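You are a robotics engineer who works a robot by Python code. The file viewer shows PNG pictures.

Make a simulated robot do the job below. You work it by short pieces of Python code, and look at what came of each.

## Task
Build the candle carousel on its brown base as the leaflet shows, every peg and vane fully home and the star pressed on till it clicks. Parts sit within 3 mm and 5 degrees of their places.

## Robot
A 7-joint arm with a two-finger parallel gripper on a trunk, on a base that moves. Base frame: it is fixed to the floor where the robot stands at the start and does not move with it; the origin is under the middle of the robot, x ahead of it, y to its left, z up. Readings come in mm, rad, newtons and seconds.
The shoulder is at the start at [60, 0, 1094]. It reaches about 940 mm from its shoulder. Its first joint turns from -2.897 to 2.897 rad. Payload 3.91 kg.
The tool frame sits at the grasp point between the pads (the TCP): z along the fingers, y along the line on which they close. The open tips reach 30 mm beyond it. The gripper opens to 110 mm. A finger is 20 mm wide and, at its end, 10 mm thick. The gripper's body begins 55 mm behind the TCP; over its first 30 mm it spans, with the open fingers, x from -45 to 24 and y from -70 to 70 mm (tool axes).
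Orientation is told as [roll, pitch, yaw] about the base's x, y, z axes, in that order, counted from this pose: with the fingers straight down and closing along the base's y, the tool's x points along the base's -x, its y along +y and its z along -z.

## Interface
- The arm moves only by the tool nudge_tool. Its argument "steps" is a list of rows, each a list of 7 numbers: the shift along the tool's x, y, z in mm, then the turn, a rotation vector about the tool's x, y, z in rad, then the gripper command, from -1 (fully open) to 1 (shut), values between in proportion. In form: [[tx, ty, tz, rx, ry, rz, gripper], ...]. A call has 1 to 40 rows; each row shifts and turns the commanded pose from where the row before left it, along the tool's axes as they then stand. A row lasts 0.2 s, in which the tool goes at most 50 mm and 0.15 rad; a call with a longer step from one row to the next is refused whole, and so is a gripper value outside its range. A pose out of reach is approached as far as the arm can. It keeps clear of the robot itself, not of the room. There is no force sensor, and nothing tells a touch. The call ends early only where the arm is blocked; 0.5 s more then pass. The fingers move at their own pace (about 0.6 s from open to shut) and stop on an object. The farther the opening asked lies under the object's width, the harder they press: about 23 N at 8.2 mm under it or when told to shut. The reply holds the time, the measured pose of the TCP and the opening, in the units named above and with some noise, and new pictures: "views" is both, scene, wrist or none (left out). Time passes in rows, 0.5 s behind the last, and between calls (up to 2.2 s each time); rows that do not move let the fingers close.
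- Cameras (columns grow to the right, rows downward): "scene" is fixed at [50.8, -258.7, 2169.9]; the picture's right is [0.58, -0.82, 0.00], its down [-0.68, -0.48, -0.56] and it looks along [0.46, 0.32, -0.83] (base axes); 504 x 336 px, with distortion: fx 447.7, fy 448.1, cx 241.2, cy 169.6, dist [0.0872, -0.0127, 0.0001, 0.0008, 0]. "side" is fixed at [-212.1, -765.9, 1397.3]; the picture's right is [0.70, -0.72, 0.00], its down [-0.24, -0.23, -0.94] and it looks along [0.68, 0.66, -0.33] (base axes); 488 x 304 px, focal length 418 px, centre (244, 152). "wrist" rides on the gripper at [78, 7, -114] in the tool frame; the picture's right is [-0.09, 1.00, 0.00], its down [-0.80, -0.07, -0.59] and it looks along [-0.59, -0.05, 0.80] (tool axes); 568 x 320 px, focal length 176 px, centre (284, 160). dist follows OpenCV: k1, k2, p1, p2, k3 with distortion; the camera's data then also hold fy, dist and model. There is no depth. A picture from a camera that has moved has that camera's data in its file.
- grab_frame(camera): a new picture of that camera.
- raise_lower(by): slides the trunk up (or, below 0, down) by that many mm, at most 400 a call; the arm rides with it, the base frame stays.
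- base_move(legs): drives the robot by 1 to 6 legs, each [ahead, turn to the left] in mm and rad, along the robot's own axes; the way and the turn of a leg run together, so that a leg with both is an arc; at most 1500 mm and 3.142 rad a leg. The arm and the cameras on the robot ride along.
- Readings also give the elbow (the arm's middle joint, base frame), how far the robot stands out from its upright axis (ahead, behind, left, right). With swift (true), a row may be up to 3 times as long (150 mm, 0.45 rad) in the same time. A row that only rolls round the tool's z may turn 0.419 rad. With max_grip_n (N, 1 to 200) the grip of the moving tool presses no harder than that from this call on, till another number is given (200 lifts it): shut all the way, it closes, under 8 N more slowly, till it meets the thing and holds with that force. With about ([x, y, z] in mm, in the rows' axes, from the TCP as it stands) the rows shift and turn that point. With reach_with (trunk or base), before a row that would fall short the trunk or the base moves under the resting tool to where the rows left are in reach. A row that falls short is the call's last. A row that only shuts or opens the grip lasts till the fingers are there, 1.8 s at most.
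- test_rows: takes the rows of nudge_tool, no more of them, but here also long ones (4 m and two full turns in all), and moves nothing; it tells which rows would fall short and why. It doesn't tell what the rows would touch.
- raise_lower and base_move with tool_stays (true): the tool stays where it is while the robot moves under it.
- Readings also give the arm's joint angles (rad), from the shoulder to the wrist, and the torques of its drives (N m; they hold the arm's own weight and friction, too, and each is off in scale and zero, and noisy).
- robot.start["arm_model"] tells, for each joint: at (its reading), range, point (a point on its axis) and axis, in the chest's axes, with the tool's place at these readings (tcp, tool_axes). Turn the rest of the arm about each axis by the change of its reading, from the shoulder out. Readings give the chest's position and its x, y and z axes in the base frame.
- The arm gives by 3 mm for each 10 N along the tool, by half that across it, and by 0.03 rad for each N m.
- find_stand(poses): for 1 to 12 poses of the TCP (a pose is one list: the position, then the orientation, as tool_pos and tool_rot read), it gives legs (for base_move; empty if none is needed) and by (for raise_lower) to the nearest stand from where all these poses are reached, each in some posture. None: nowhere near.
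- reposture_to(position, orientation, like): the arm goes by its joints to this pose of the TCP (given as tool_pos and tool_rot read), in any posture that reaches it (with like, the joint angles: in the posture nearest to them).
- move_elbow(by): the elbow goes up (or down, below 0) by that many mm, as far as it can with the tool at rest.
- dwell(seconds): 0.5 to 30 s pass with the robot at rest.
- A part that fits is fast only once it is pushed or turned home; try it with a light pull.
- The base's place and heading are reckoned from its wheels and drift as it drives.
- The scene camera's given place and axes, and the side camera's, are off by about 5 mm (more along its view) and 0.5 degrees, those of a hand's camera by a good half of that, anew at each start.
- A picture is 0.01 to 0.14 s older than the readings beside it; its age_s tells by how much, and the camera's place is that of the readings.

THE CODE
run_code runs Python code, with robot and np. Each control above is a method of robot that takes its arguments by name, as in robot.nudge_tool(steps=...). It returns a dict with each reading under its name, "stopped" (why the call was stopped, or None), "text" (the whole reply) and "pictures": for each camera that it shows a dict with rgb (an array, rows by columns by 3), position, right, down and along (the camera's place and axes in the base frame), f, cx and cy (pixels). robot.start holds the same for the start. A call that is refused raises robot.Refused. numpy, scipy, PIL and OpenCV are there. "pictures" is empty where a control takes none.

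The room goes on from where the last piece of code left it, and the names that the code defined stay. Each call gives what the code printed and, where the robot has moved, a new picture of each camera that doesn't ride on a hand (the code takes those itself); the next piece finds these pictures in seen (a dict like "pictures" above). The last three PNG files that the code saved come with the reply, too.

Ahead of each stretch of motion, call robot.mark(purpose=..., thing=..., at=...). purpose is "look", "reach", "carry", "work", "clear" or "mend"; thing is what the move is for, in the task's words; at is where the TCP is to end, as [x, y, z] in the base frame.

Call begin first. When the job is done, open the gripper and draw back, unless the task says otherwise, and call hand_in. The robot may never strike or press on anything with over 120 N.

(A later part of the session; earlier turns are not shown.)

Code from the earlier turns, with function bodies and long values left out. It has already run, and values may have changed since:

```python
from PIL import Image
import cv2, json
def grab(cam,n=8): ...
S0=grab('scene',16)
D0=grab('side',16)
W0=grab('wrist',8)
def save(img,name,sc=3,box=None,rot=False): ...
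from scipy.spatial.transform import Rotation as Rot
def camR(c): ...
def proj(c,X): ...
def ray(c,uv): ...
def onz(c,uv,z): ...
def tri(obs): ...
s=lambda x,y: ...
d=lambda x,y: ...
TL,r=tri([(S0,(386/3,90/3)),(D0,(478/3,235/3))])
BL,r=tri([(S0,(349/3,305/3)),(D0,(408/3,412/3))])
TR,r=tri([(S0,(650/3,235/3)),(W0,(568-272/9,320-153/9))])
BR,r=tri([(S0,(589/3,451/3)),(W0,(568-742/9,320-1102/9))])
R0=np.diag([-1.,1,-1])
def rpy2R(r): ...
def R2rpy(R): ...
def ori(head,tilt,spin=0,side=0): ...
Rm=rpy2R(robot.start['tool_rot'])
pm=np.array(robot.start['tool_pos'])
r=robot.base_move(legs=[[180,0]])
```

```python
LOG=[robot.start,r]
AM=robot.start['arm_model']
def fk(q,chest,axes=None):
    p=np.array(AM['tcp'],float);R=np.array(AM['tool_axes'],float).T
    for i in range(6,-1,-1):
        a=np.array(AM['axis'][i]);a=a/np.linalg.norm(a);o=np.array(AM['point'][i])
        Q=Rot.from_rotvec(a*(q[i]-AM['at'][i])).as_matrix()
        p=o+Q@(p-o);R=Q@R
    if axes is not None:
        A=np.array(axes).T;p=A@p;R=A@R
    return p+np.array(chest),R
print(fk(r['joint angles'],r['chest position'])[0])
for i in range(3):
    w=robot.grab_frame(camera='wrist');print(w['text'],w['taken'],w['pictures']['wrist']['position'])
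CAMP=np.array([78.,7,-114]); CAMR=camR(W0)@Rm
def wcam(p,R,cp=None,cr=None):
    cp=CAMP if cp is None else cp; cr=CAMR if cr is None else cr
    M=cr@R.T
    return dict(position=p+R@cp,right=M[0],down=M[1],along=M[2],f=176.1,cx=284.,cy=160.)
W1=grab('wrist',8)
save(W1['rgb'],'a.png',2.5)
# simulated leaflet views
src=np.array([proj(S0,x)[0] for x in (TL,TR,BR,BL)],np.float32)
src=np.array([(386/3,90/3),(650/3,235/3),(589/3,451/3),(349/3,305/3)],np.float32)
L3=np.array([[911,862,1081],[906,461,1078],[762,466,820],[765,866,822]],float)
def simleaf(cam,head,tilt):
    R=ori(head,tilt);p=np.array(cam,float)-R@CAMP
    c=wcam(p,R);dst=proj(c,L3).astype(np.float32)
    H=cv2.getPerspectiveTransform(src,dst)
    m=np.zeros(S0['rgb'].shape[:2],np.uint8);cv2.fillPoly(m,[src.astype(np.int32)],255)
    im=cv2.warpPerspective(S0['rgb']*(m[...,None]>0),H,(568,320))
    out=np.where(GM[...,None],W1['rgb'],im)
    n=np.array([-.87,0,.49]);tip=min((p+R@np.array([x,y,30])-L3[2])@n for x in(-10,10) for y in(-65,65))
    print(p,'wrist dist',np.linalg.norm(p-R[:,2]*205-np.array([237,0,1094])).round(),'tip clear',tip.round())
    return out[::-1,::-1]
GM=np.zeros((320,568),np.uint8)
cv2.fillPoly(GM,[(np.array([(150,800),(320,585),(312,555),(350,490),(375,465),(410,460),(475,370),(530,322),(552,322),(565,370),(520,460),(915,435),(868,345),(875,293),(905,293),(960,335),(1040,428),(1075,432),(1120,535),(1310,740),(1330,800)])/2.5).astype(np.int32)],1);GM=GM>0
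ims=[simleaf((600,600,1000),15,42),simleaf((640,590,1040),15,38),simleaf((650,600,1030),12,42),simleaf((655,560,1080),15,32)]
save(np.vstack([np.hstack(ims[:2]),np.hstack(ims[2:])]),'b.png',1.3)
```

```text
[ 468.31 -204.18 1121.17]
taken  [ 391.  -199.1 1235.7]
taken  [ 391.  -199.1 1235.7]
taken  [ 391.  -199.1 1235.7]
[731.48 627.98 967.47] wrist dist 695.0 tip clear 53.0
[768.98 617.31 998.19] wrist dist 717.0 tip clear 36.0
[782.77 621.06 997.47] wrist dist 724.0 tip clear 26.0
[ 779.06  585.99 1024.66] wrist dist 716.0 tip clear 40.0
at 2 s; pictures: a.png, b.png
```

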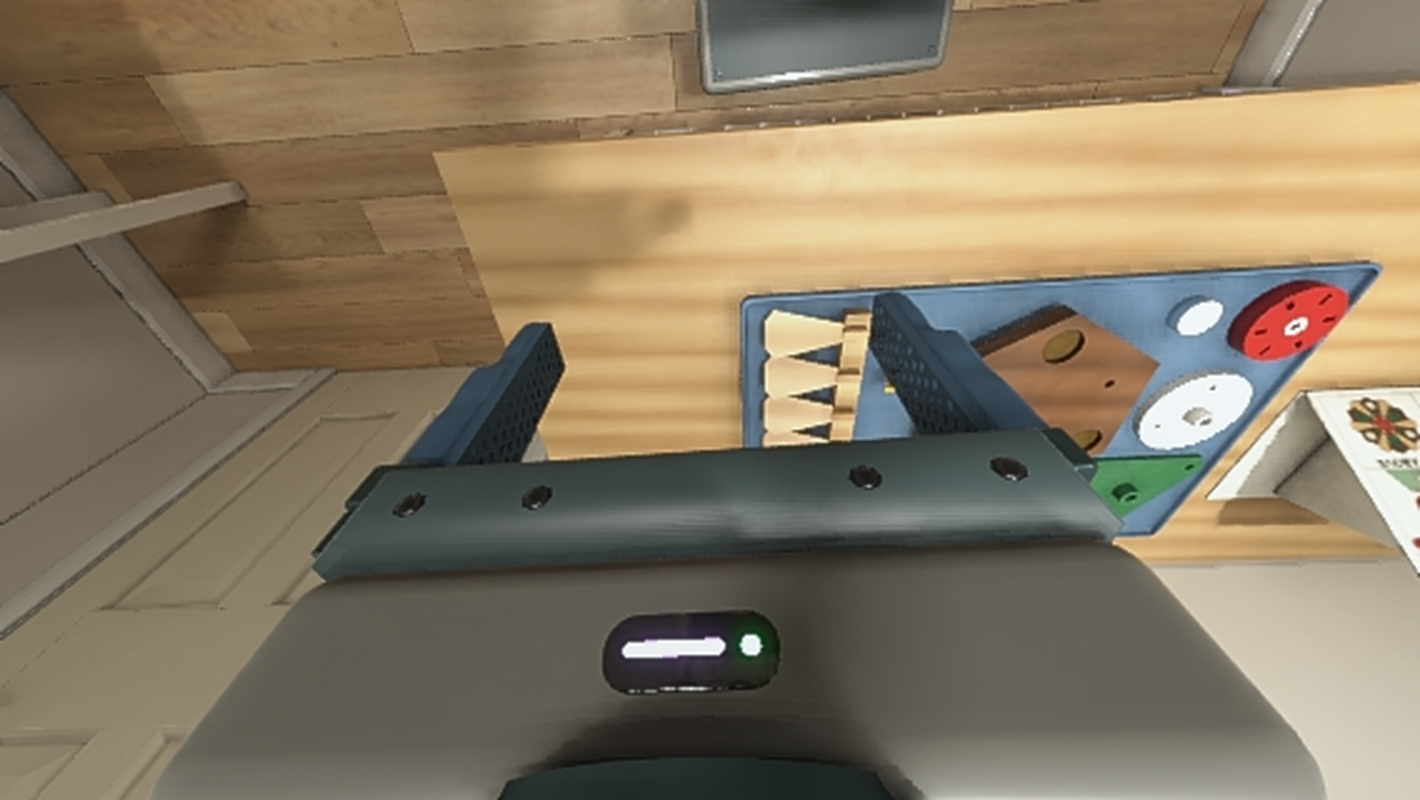

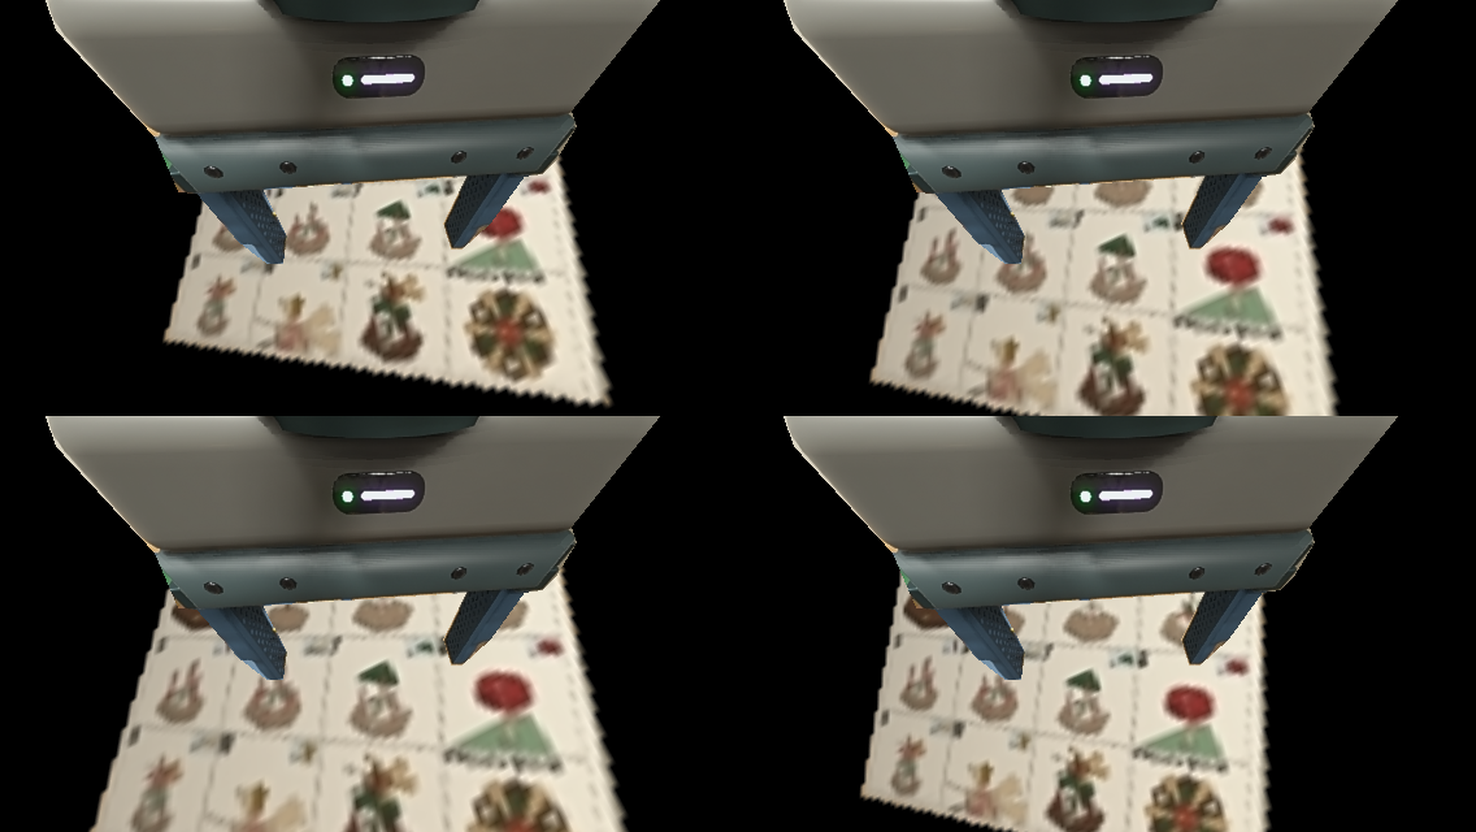

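```python
from scipy.spatial.transform import Slerp
class St: pass
C=St(); C.p=np.array([468.4,-204.6,1121.1]); C.R=R0.copy(); C.g=-1.0
def gw(w): return float(np.clip(1-2*w/110,-1,1))
def plan(wps,v=45,w=0.13,rnd=40,ease=True):
    """wps: list of (p,R or None,opening or None). returns list of (p,R,g)"""
    Ps=[C.p.copy()];Rs=[C.R.copy()];Gs=[C.g]
    for wp in wps:
        wp=list(wp)+[None]*(3-len(wp))
        Ps.append(np.array(wp[0],float));Rs.append(Rs[-1] if wp[1] is None else wp[1]);Gs.append(Gs[-1] if wp[2] is None else gw(wp[2]))
    n=len(Ps)-1;sl=Slerp(np.arange(n+1),Rot.from_matrix(np.array(Rs)))
    Ps=np.array(Ps);ts=np.linspace(0,n,200*n+1)
    lin=lambda t:np.stack([np.interp(t,np.arange(n+1),Ps[:,k]) for k in range(3)],-1)
    P=lin(ts)
    rn=rnd if np.iterable(rnd) else [rnd]*n
    for i in range(1,n):
        l0=np.linalg.norm(Ps[i]-Ps[i-1]);l1=np.linalg.norm(Ps[i+1]-Ps[i])
        if min(l0,l1)<1e-3 or rn[i-1]<=0: continue
        a=min(.45,rn[i-1]/l0);b=min(.45,rn[i-1]/l1)
        m=(ts>=i-a)&(ts<=i+b);u=np.where(ts[m]<i,(ts[m]-(i-a))/a*.5,.5+(ts[m]-i)/b*.5)[:,None]
        P[m]=(1-u)**2*lin(i-a)+2*u*(1-u)*Ps[i]+u*u*lin(i+b)
    RR=sl(ts)
    vs=np.array(v if np.iterable(v) else [v]*n,float)[np.minimum(((ts[1:]+ts[:-1])/2).astype(int),n-1)]
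    dl=np.maximum(np.linalg.norm(np.diff(P,axis=0),axis=1)/vs,(RR[:-1].inv()*RR[1:]).magnitude()/w)+1e-9
    Lc=np.r_[0,np.cumsum(dl)];T=Lc[-1]
    N=max(1,int(np.ceil(T-1e-6)))
    wt=np.ones(N)
    if ease and T>1.5:
        N=int(np.ceil(T+1.2));wt=np.ones(N);wt[0]=.45;wt[-1]=.35
    sv=np.cumsum(wt)/wt.sum()*T
    out=[]
    for x in sv:
        t=float(np.clip(np.interp(x,Lc,ts),0,n))
        out.append((np.array([np.interp(t,ts,P[:,k]) for k in range(3)]),sl(t).as_matrix(),float(Gs[min(n,int(np.ceil(t-1e-6)))])))
    return out
def torows(path):
    p,R=C.p,C.R;rows=[]
    for q,Q,g in path:
        rows.append([*(R.T@(q-p)),*Rot.from_matrix(R.T@Q).as_rotvec(),g]);p,R=q,Q
    return [[float(x) for x in r_] for r_ in rows]
HIST=[]
def report(r):
    pm=np.array(r['tool_pos']);Rm=rpy2R(r['tool_rot']);pf,Rf=fk(r['joint angles'],r['chest position'])
    HIST.append(dict(cp=C.p.copy(),cR=C.R.copy(),r={k:v for k,v in r.items() if k!='pictures'}))
    C.last=r
    print('t',r['time'],'cmd',C.p,'meas-cmd',pm-C.p,'fk-cmd',pf-C.p,'drot(mrad)',(Rot.from_matrix(Rm@C.R.T).as_rotvec()*1e3).round(0),'w',r['gripper_width'],'stop',r['stopped'])
    print('   q',r['joint angles'],'tau',r['joint torques'],'chest',r['chest position'])
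def run(path,**kw):
    r=None
    for i in range(0,len(path),40):
        seg=path[i:i+40]
        r=robot.nudge_tool(steps=torows(seg),**kw)
        C.p,C.R,C.g=seg[-1][0].copy(),seg[-1][1].copy(),seg[-1][2]
        report(r)
        if r['stopped']: print(r['text']);break
    return r
def go(wps,v=45,w=0.13,rnd=40,ease=True,**kw): return run(plan(wps,v,w,rnd,ease),**kw)
def test(wps,**k):
    t=robot.test_rows(steps=torows(plan(wps,**k))[:40]);print(t['text'])
VIEWS={}
def snap(name,n=10):
    v=grab('wrist',n);v['cp']=C.p.copy();v['cR']=C.R.copy();v['r']={k:x for k,x in C.last.items() if k!='pictures'}
    VIEWS[name]=v;return v
C.last=r;snap('w1')
Rl=ori(14,40);pl=np.array([635,592,1030])-Rl@CAMP;print(pl)
test([((690,130,990),ori(3,6)),((690,430,1000),ori(10,30)),(pl,Rl)])
robot.mark(purpose='look',thing='leaflet (passing over the brown base)',at=list(pl))
r=go([((690,130,990),ori(3,6))])
v=snap('A');save(v['rgb'],'a.png',3,(0,0,568,220),True)
```

```text
[765.77 617.39 992.81]
every row is in reach
t 4.4 cmd [690. 130. 990.] meas-cmd [-0.7  0.4  0.2] fk-cmd [-0.7  -0.12  0.44] drot(mrad) [-0.  4.  1.] w 110.0 stop None
   q [-0.403, 0.415, -0.138, 1.99, 0.056, 0.644, 0.183] tau [0.19, -17.11, -1.02, -6.23, 0.19, -0.28, -0.01] chest [177.1, 0.4, 1094.3]
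at 4 s; pictures: scene, side, a.png
```

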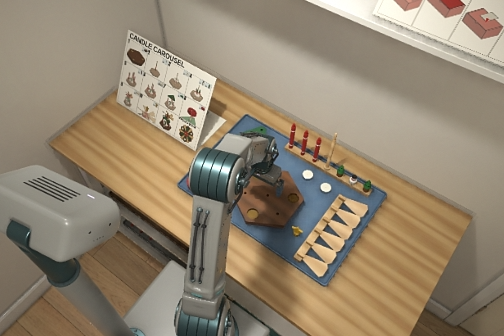

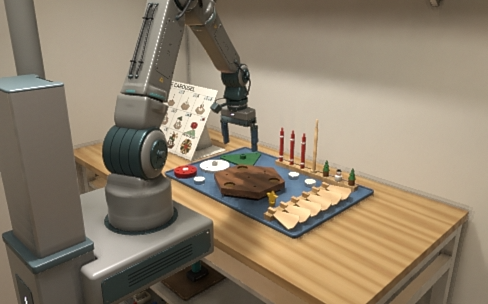

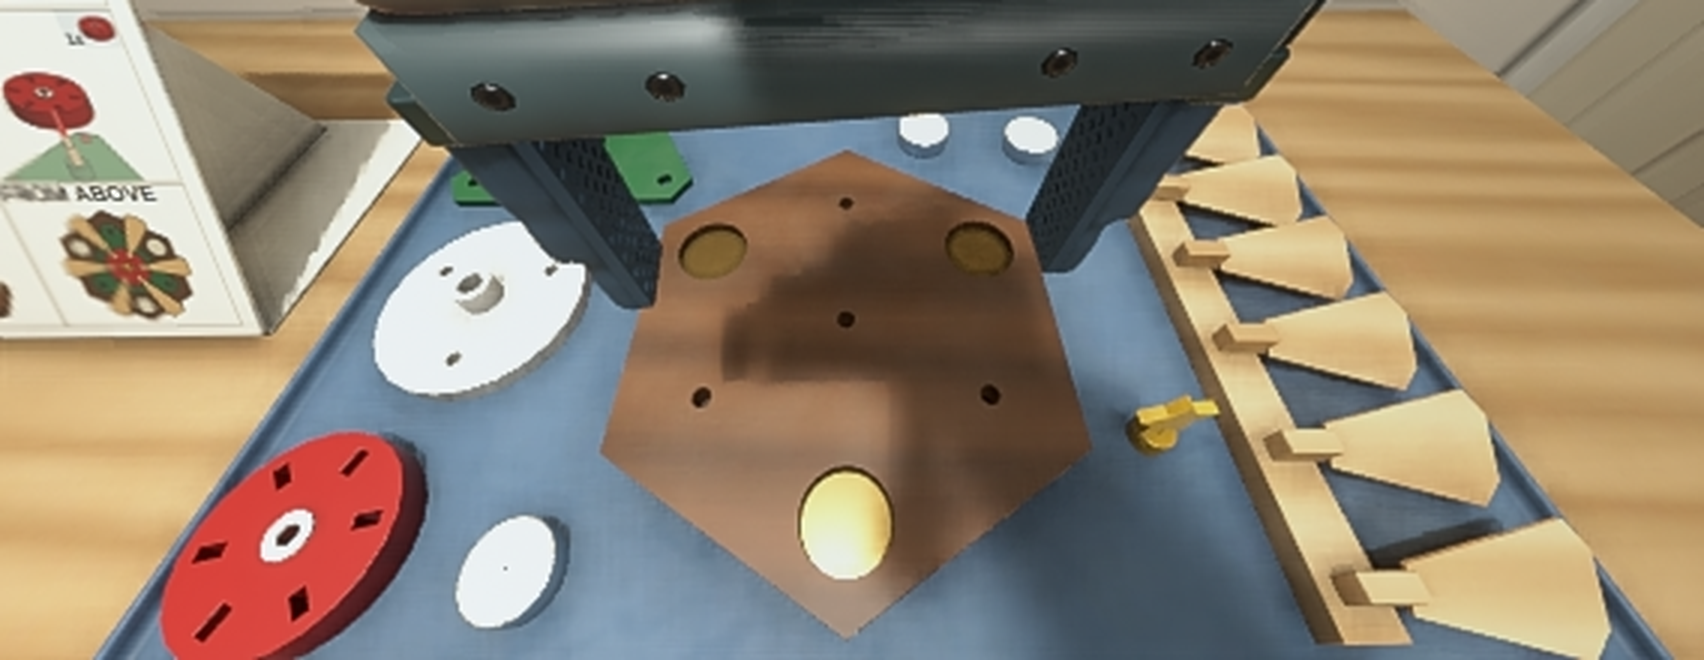

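```python
def crop(v,name,box,sc):
    # box in the 180-degree turned picture's pixels
    im=Image.fromarray(v['rgb'][::-1,::-1].copy()).crop(box)
    im.resize((int(im.width*sc),int(im.height*sc)),Image.BICUBIC).save(name)
crop(VIEWS['A'],'a.png',(40,160,210,320),8)
r=go([((700,430,1000),ori(10,30)),(pl,Rl)])
v=snap('L');crop(v,'b.png',(70,125,500,320),4)
```

```text
t 7.5 cmd [765.77 617.39 992.81] meas-cmd [-1.07 -2.19  1.59] fk-cmd [-0.7   0.32  0.84] drot(mrad) [-2.  5. -3.] w 110.0 stop None
   q [-1.098, 1.18, -0.394, 0.696, -0.161, 0.787, 0.88] tau [-0.75, -29.45, -3.42, -8.43, -0.33, -0.55, 0.09] chest [177.2, 0.6, 1093.9]
at 7 s; pictures: scene, side, a.png, b.png
```

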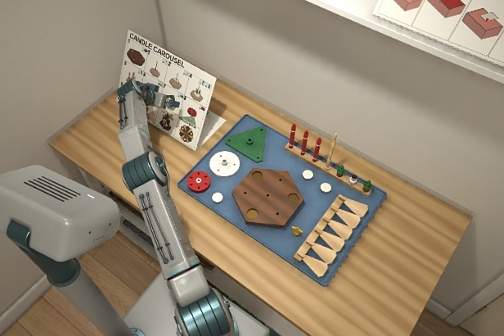

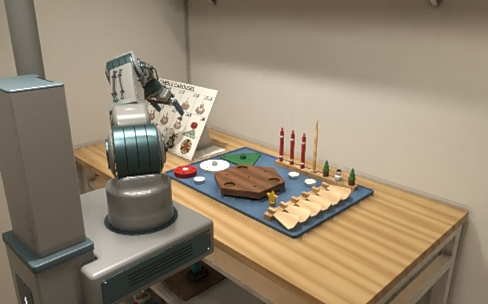

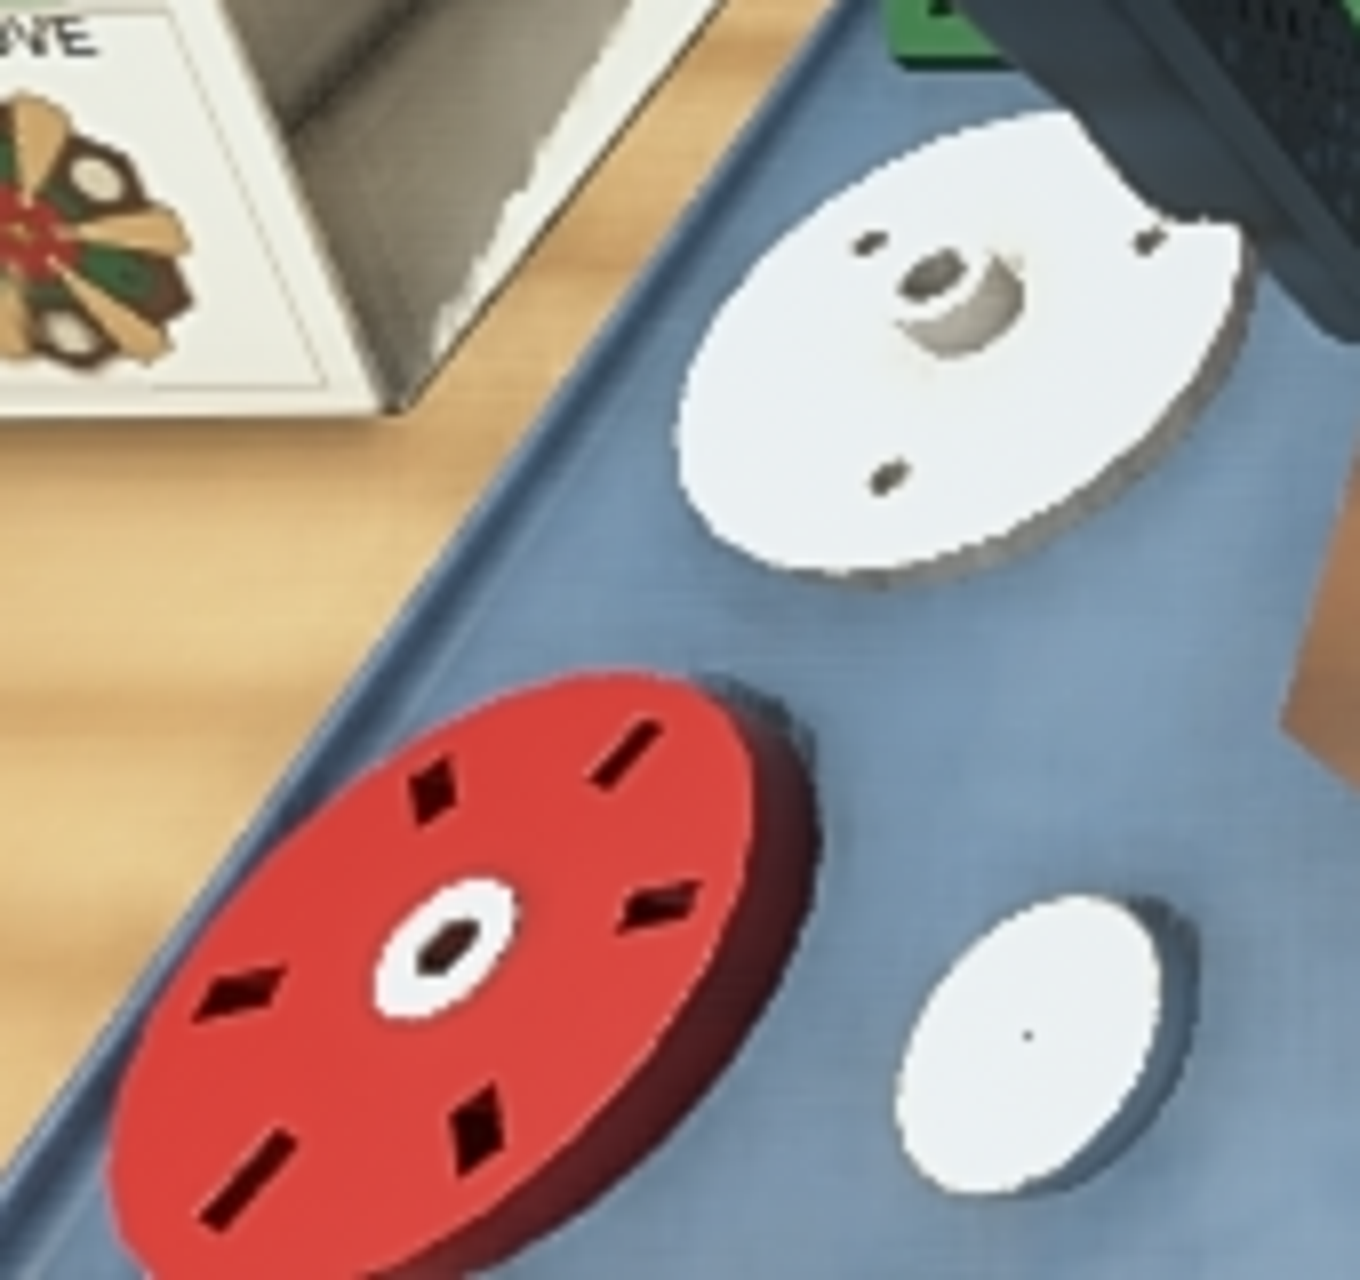

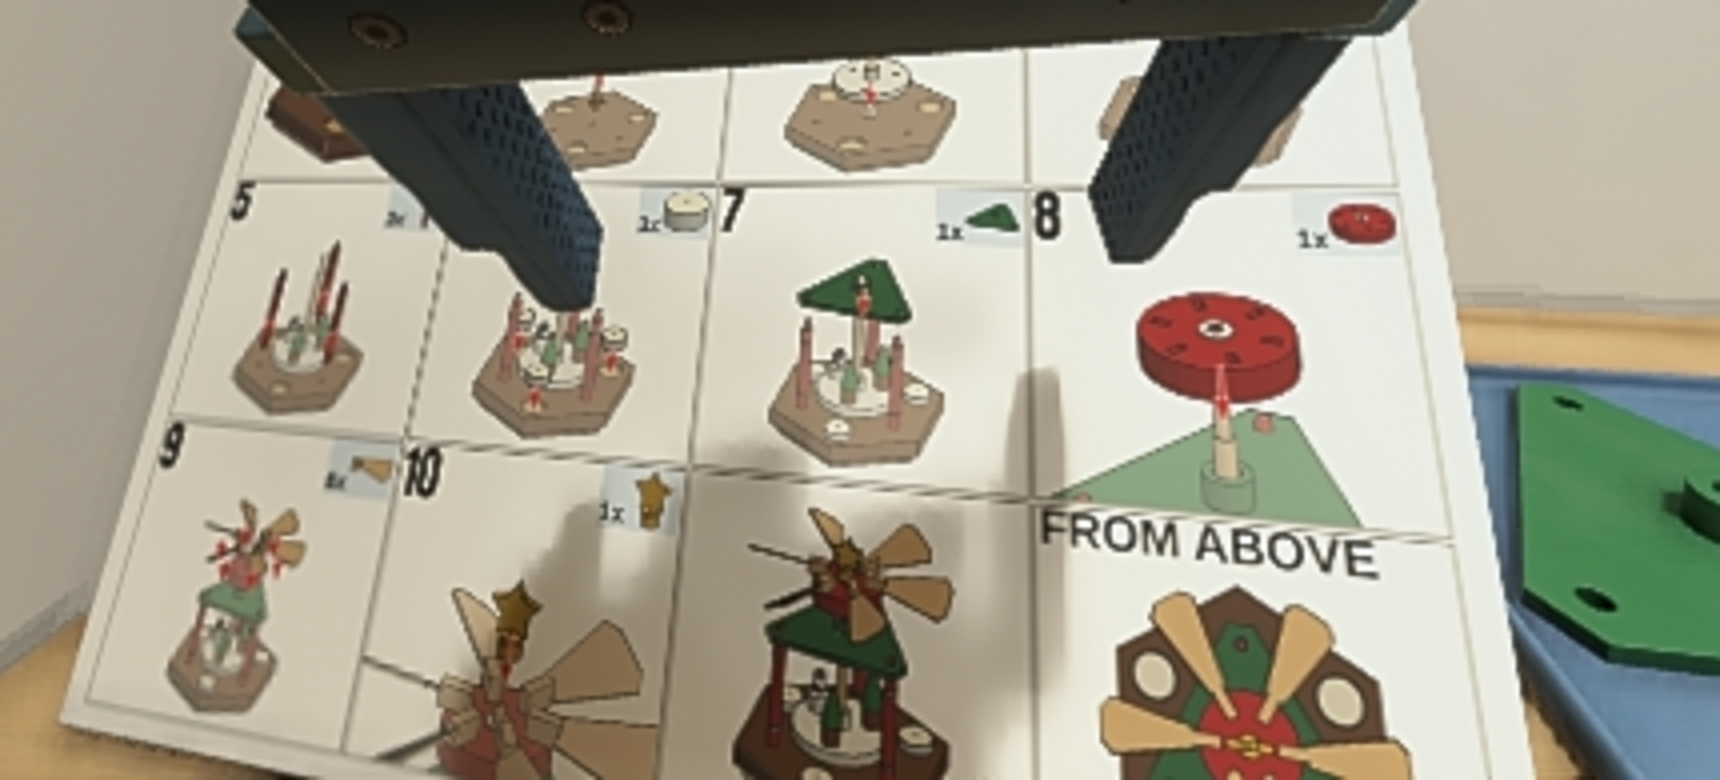

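```python
v=snap('L',24)
crop(v,'a.png',(150,235,320,320),10)
crop(v,'b.png',(310,165,470,320),8)
crop(v,'c.png',(120,135,320,250),8)
```

```text
at 7 s; pictures: a.png, b.png, c.png
```

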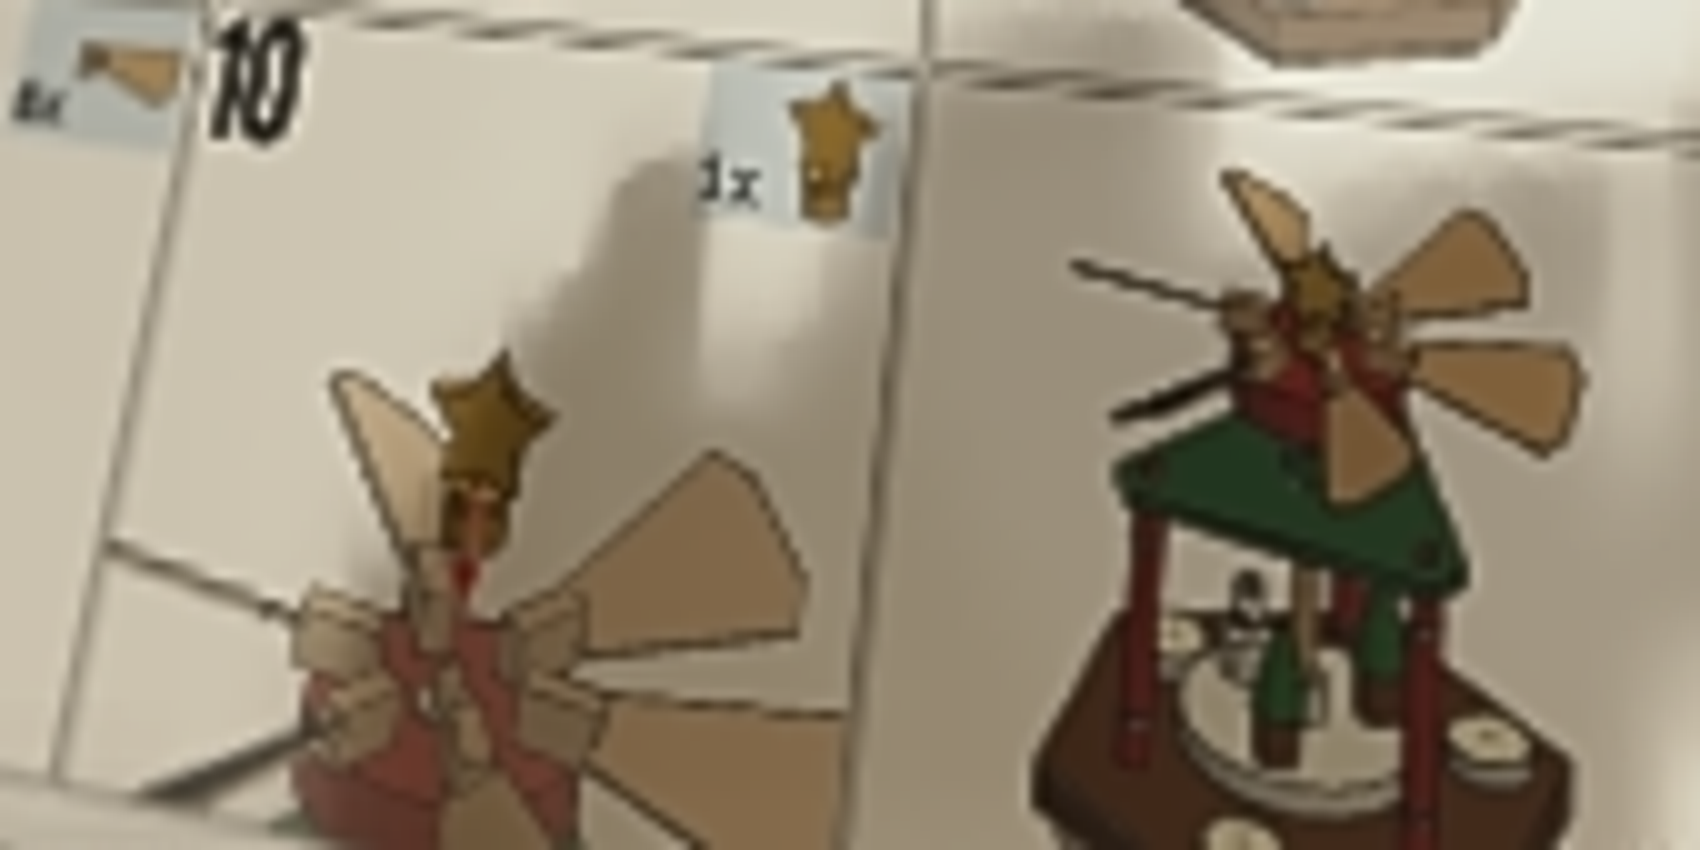

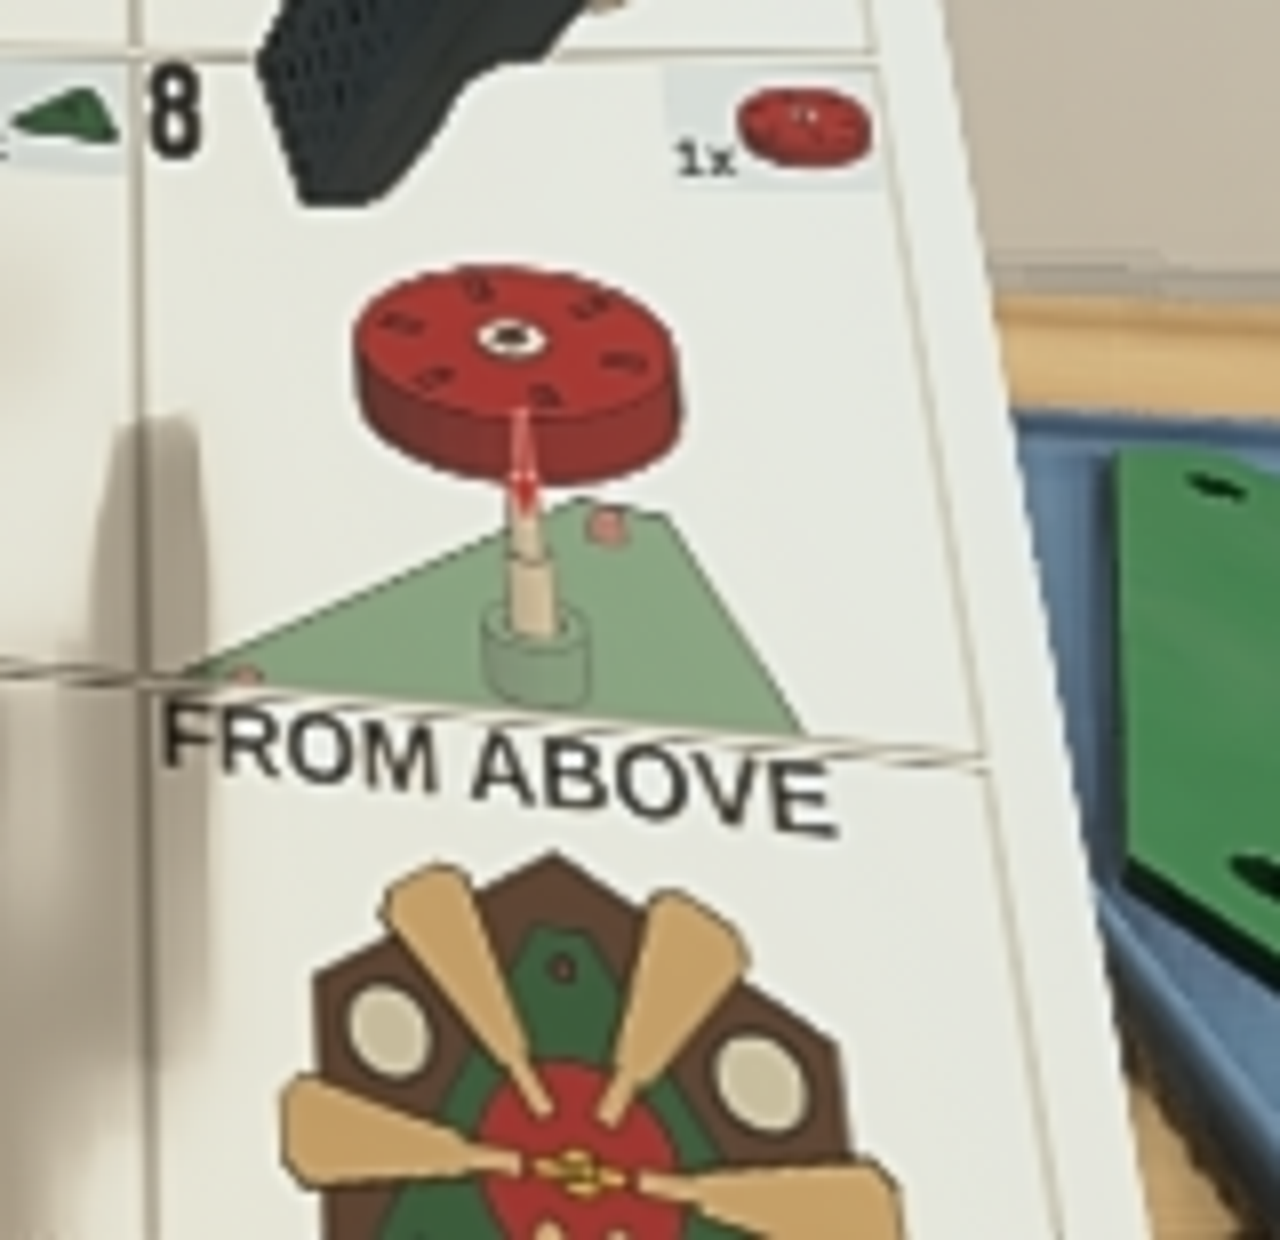

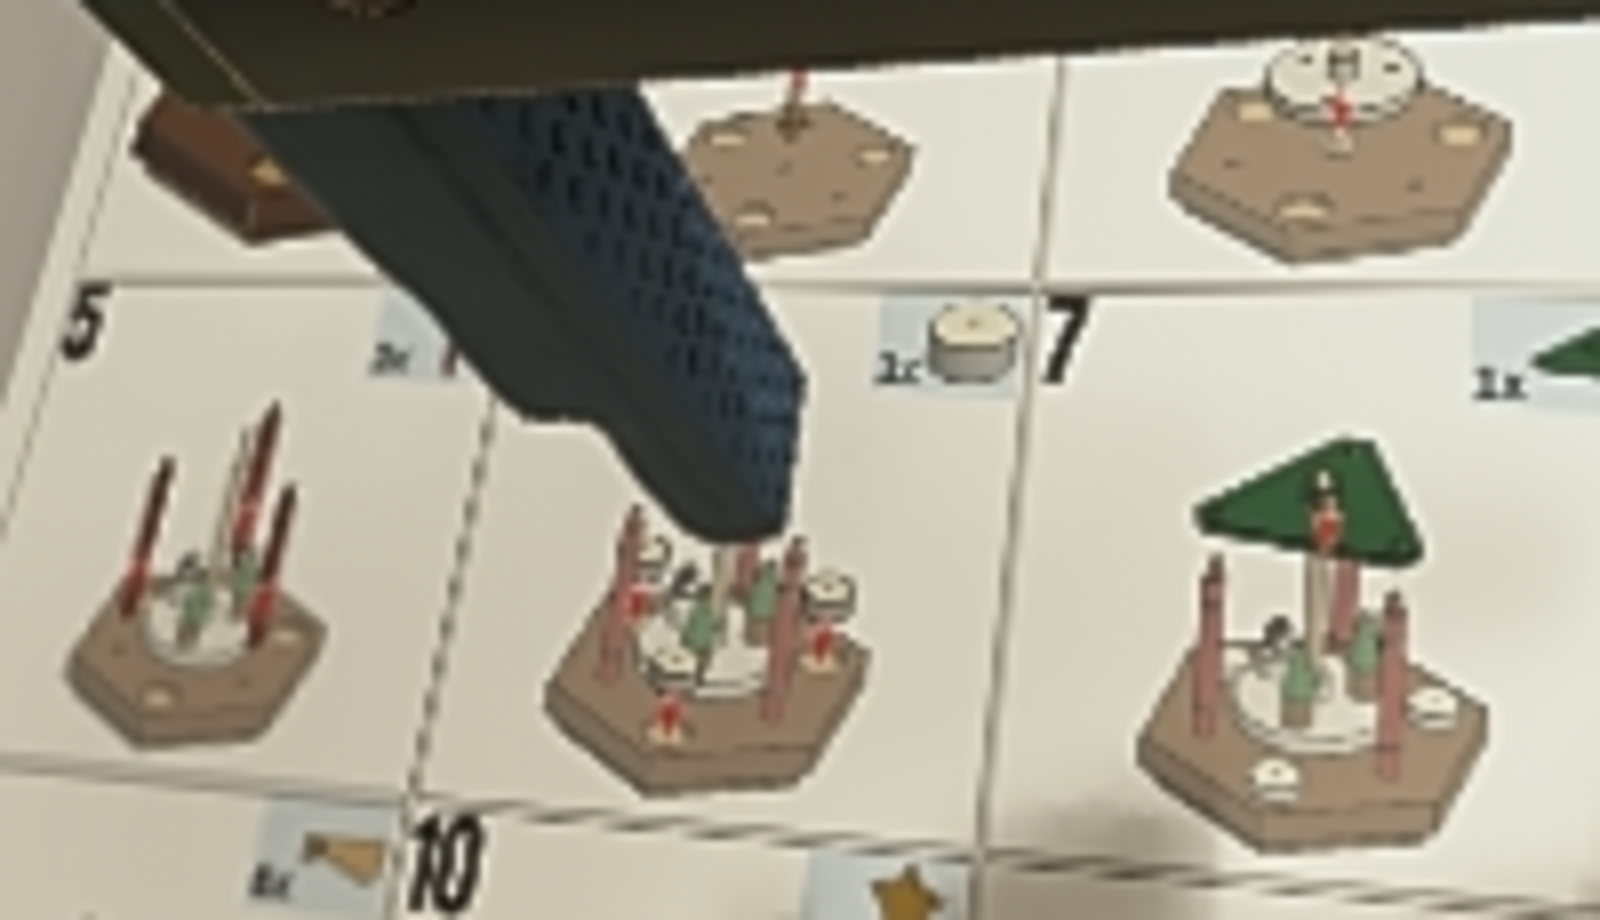

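```python
robot.mark(purpose='reach',thing='spindle (wooden axle) in the rack',at=[968,22,988])
r=go([((760,400,1005),ori(8,22)),((830,250,1010),ori(0,14))],rnd=80)
v=snap('B');crop(v,'a.png',(0,100,568,320),3)
```

```text
t 9.9 cmd [ 830.  250. 1010.] meas-cmd [-0.6 -2.4 -0.1] fk-cmd [ 0.26 -0.65  0.38] drot(mrad) [ 1. -1.  3.] w 110.0 stop None
   q [-0.546, 0.721, -0.187, 1.396, 0.037, 0.806, 0.394] tau [-0.58, -23.66, -2.26, -7.59, -0.07, -0.44, 0.09] chest [177.1, 0.5, 1093.8]
at 10 s; pictures: scene, side, a.png
```

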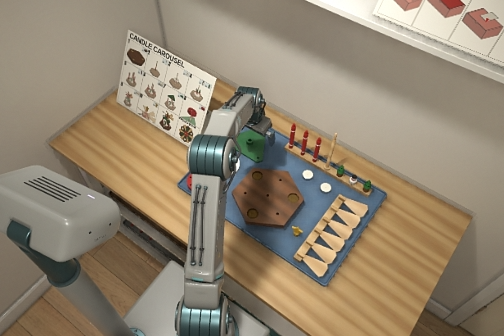

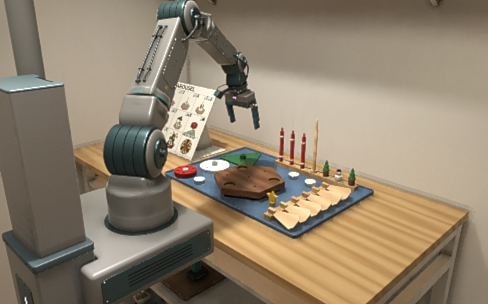

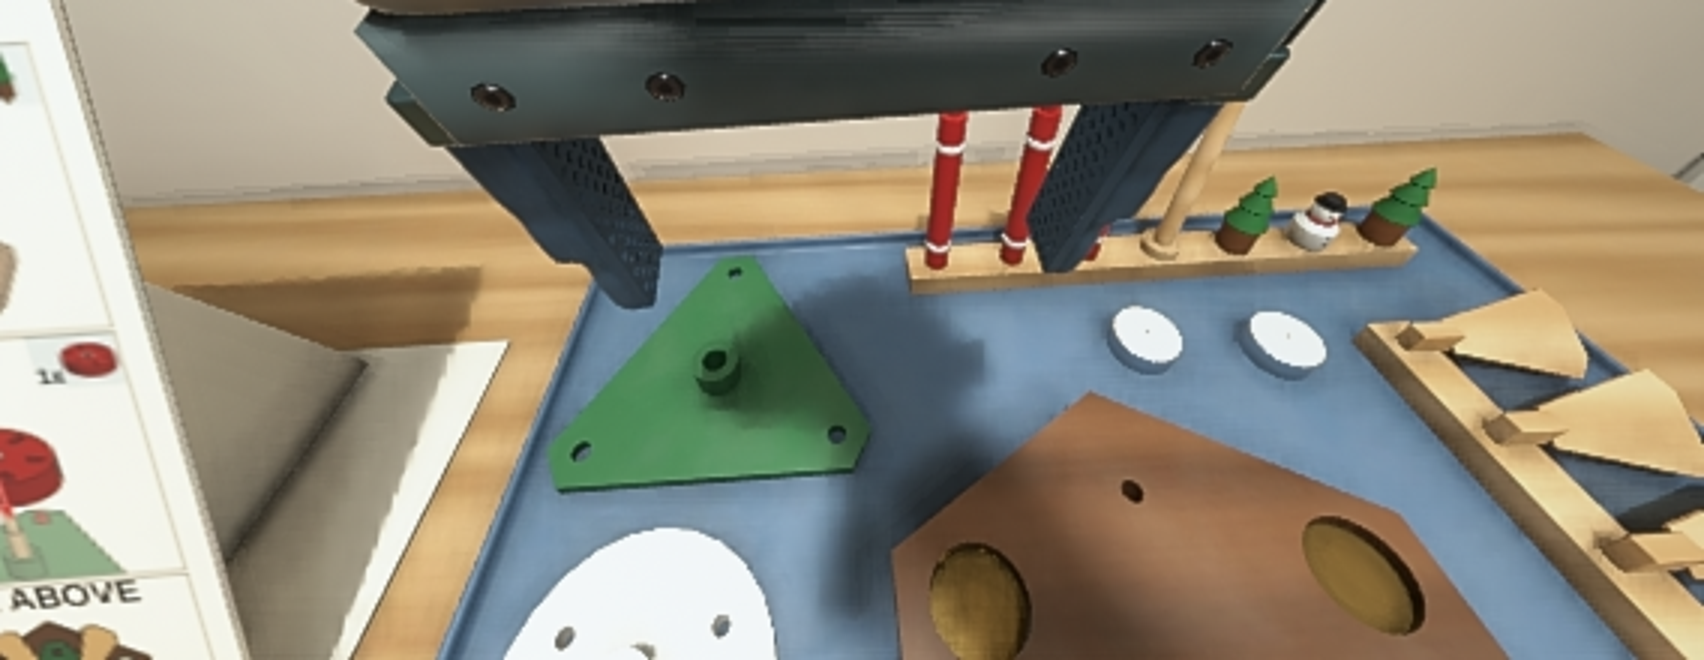

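```python
test([((895,22,992),ori(0,18),50),((966,22,988),None)])
r=go([((895,22,992),ori(0,18),50)])
v=snap('C');crop(v,'a.png',(0,100,568,320),3)
```

```text
every row is in reach
t 11.7 cmd [895.  22. 992.] meas-cmd [ 0.7 -1.   0.5] fk-cmd [0.21 0.37 0.7 ] drot(mrad) [-1.  1.  4.] w 50.0 stop None
   q [-0.101, 0.738, -0.101, 1.422, 0.093, 0.674, -0.031] tau [-0.77, -23.21, -1.83, -7.74, 0.01, -0.51, 0.05] chest [177.3, 0.2, 1093.8]
at 12 s; pictures: scene, side, a.png
```

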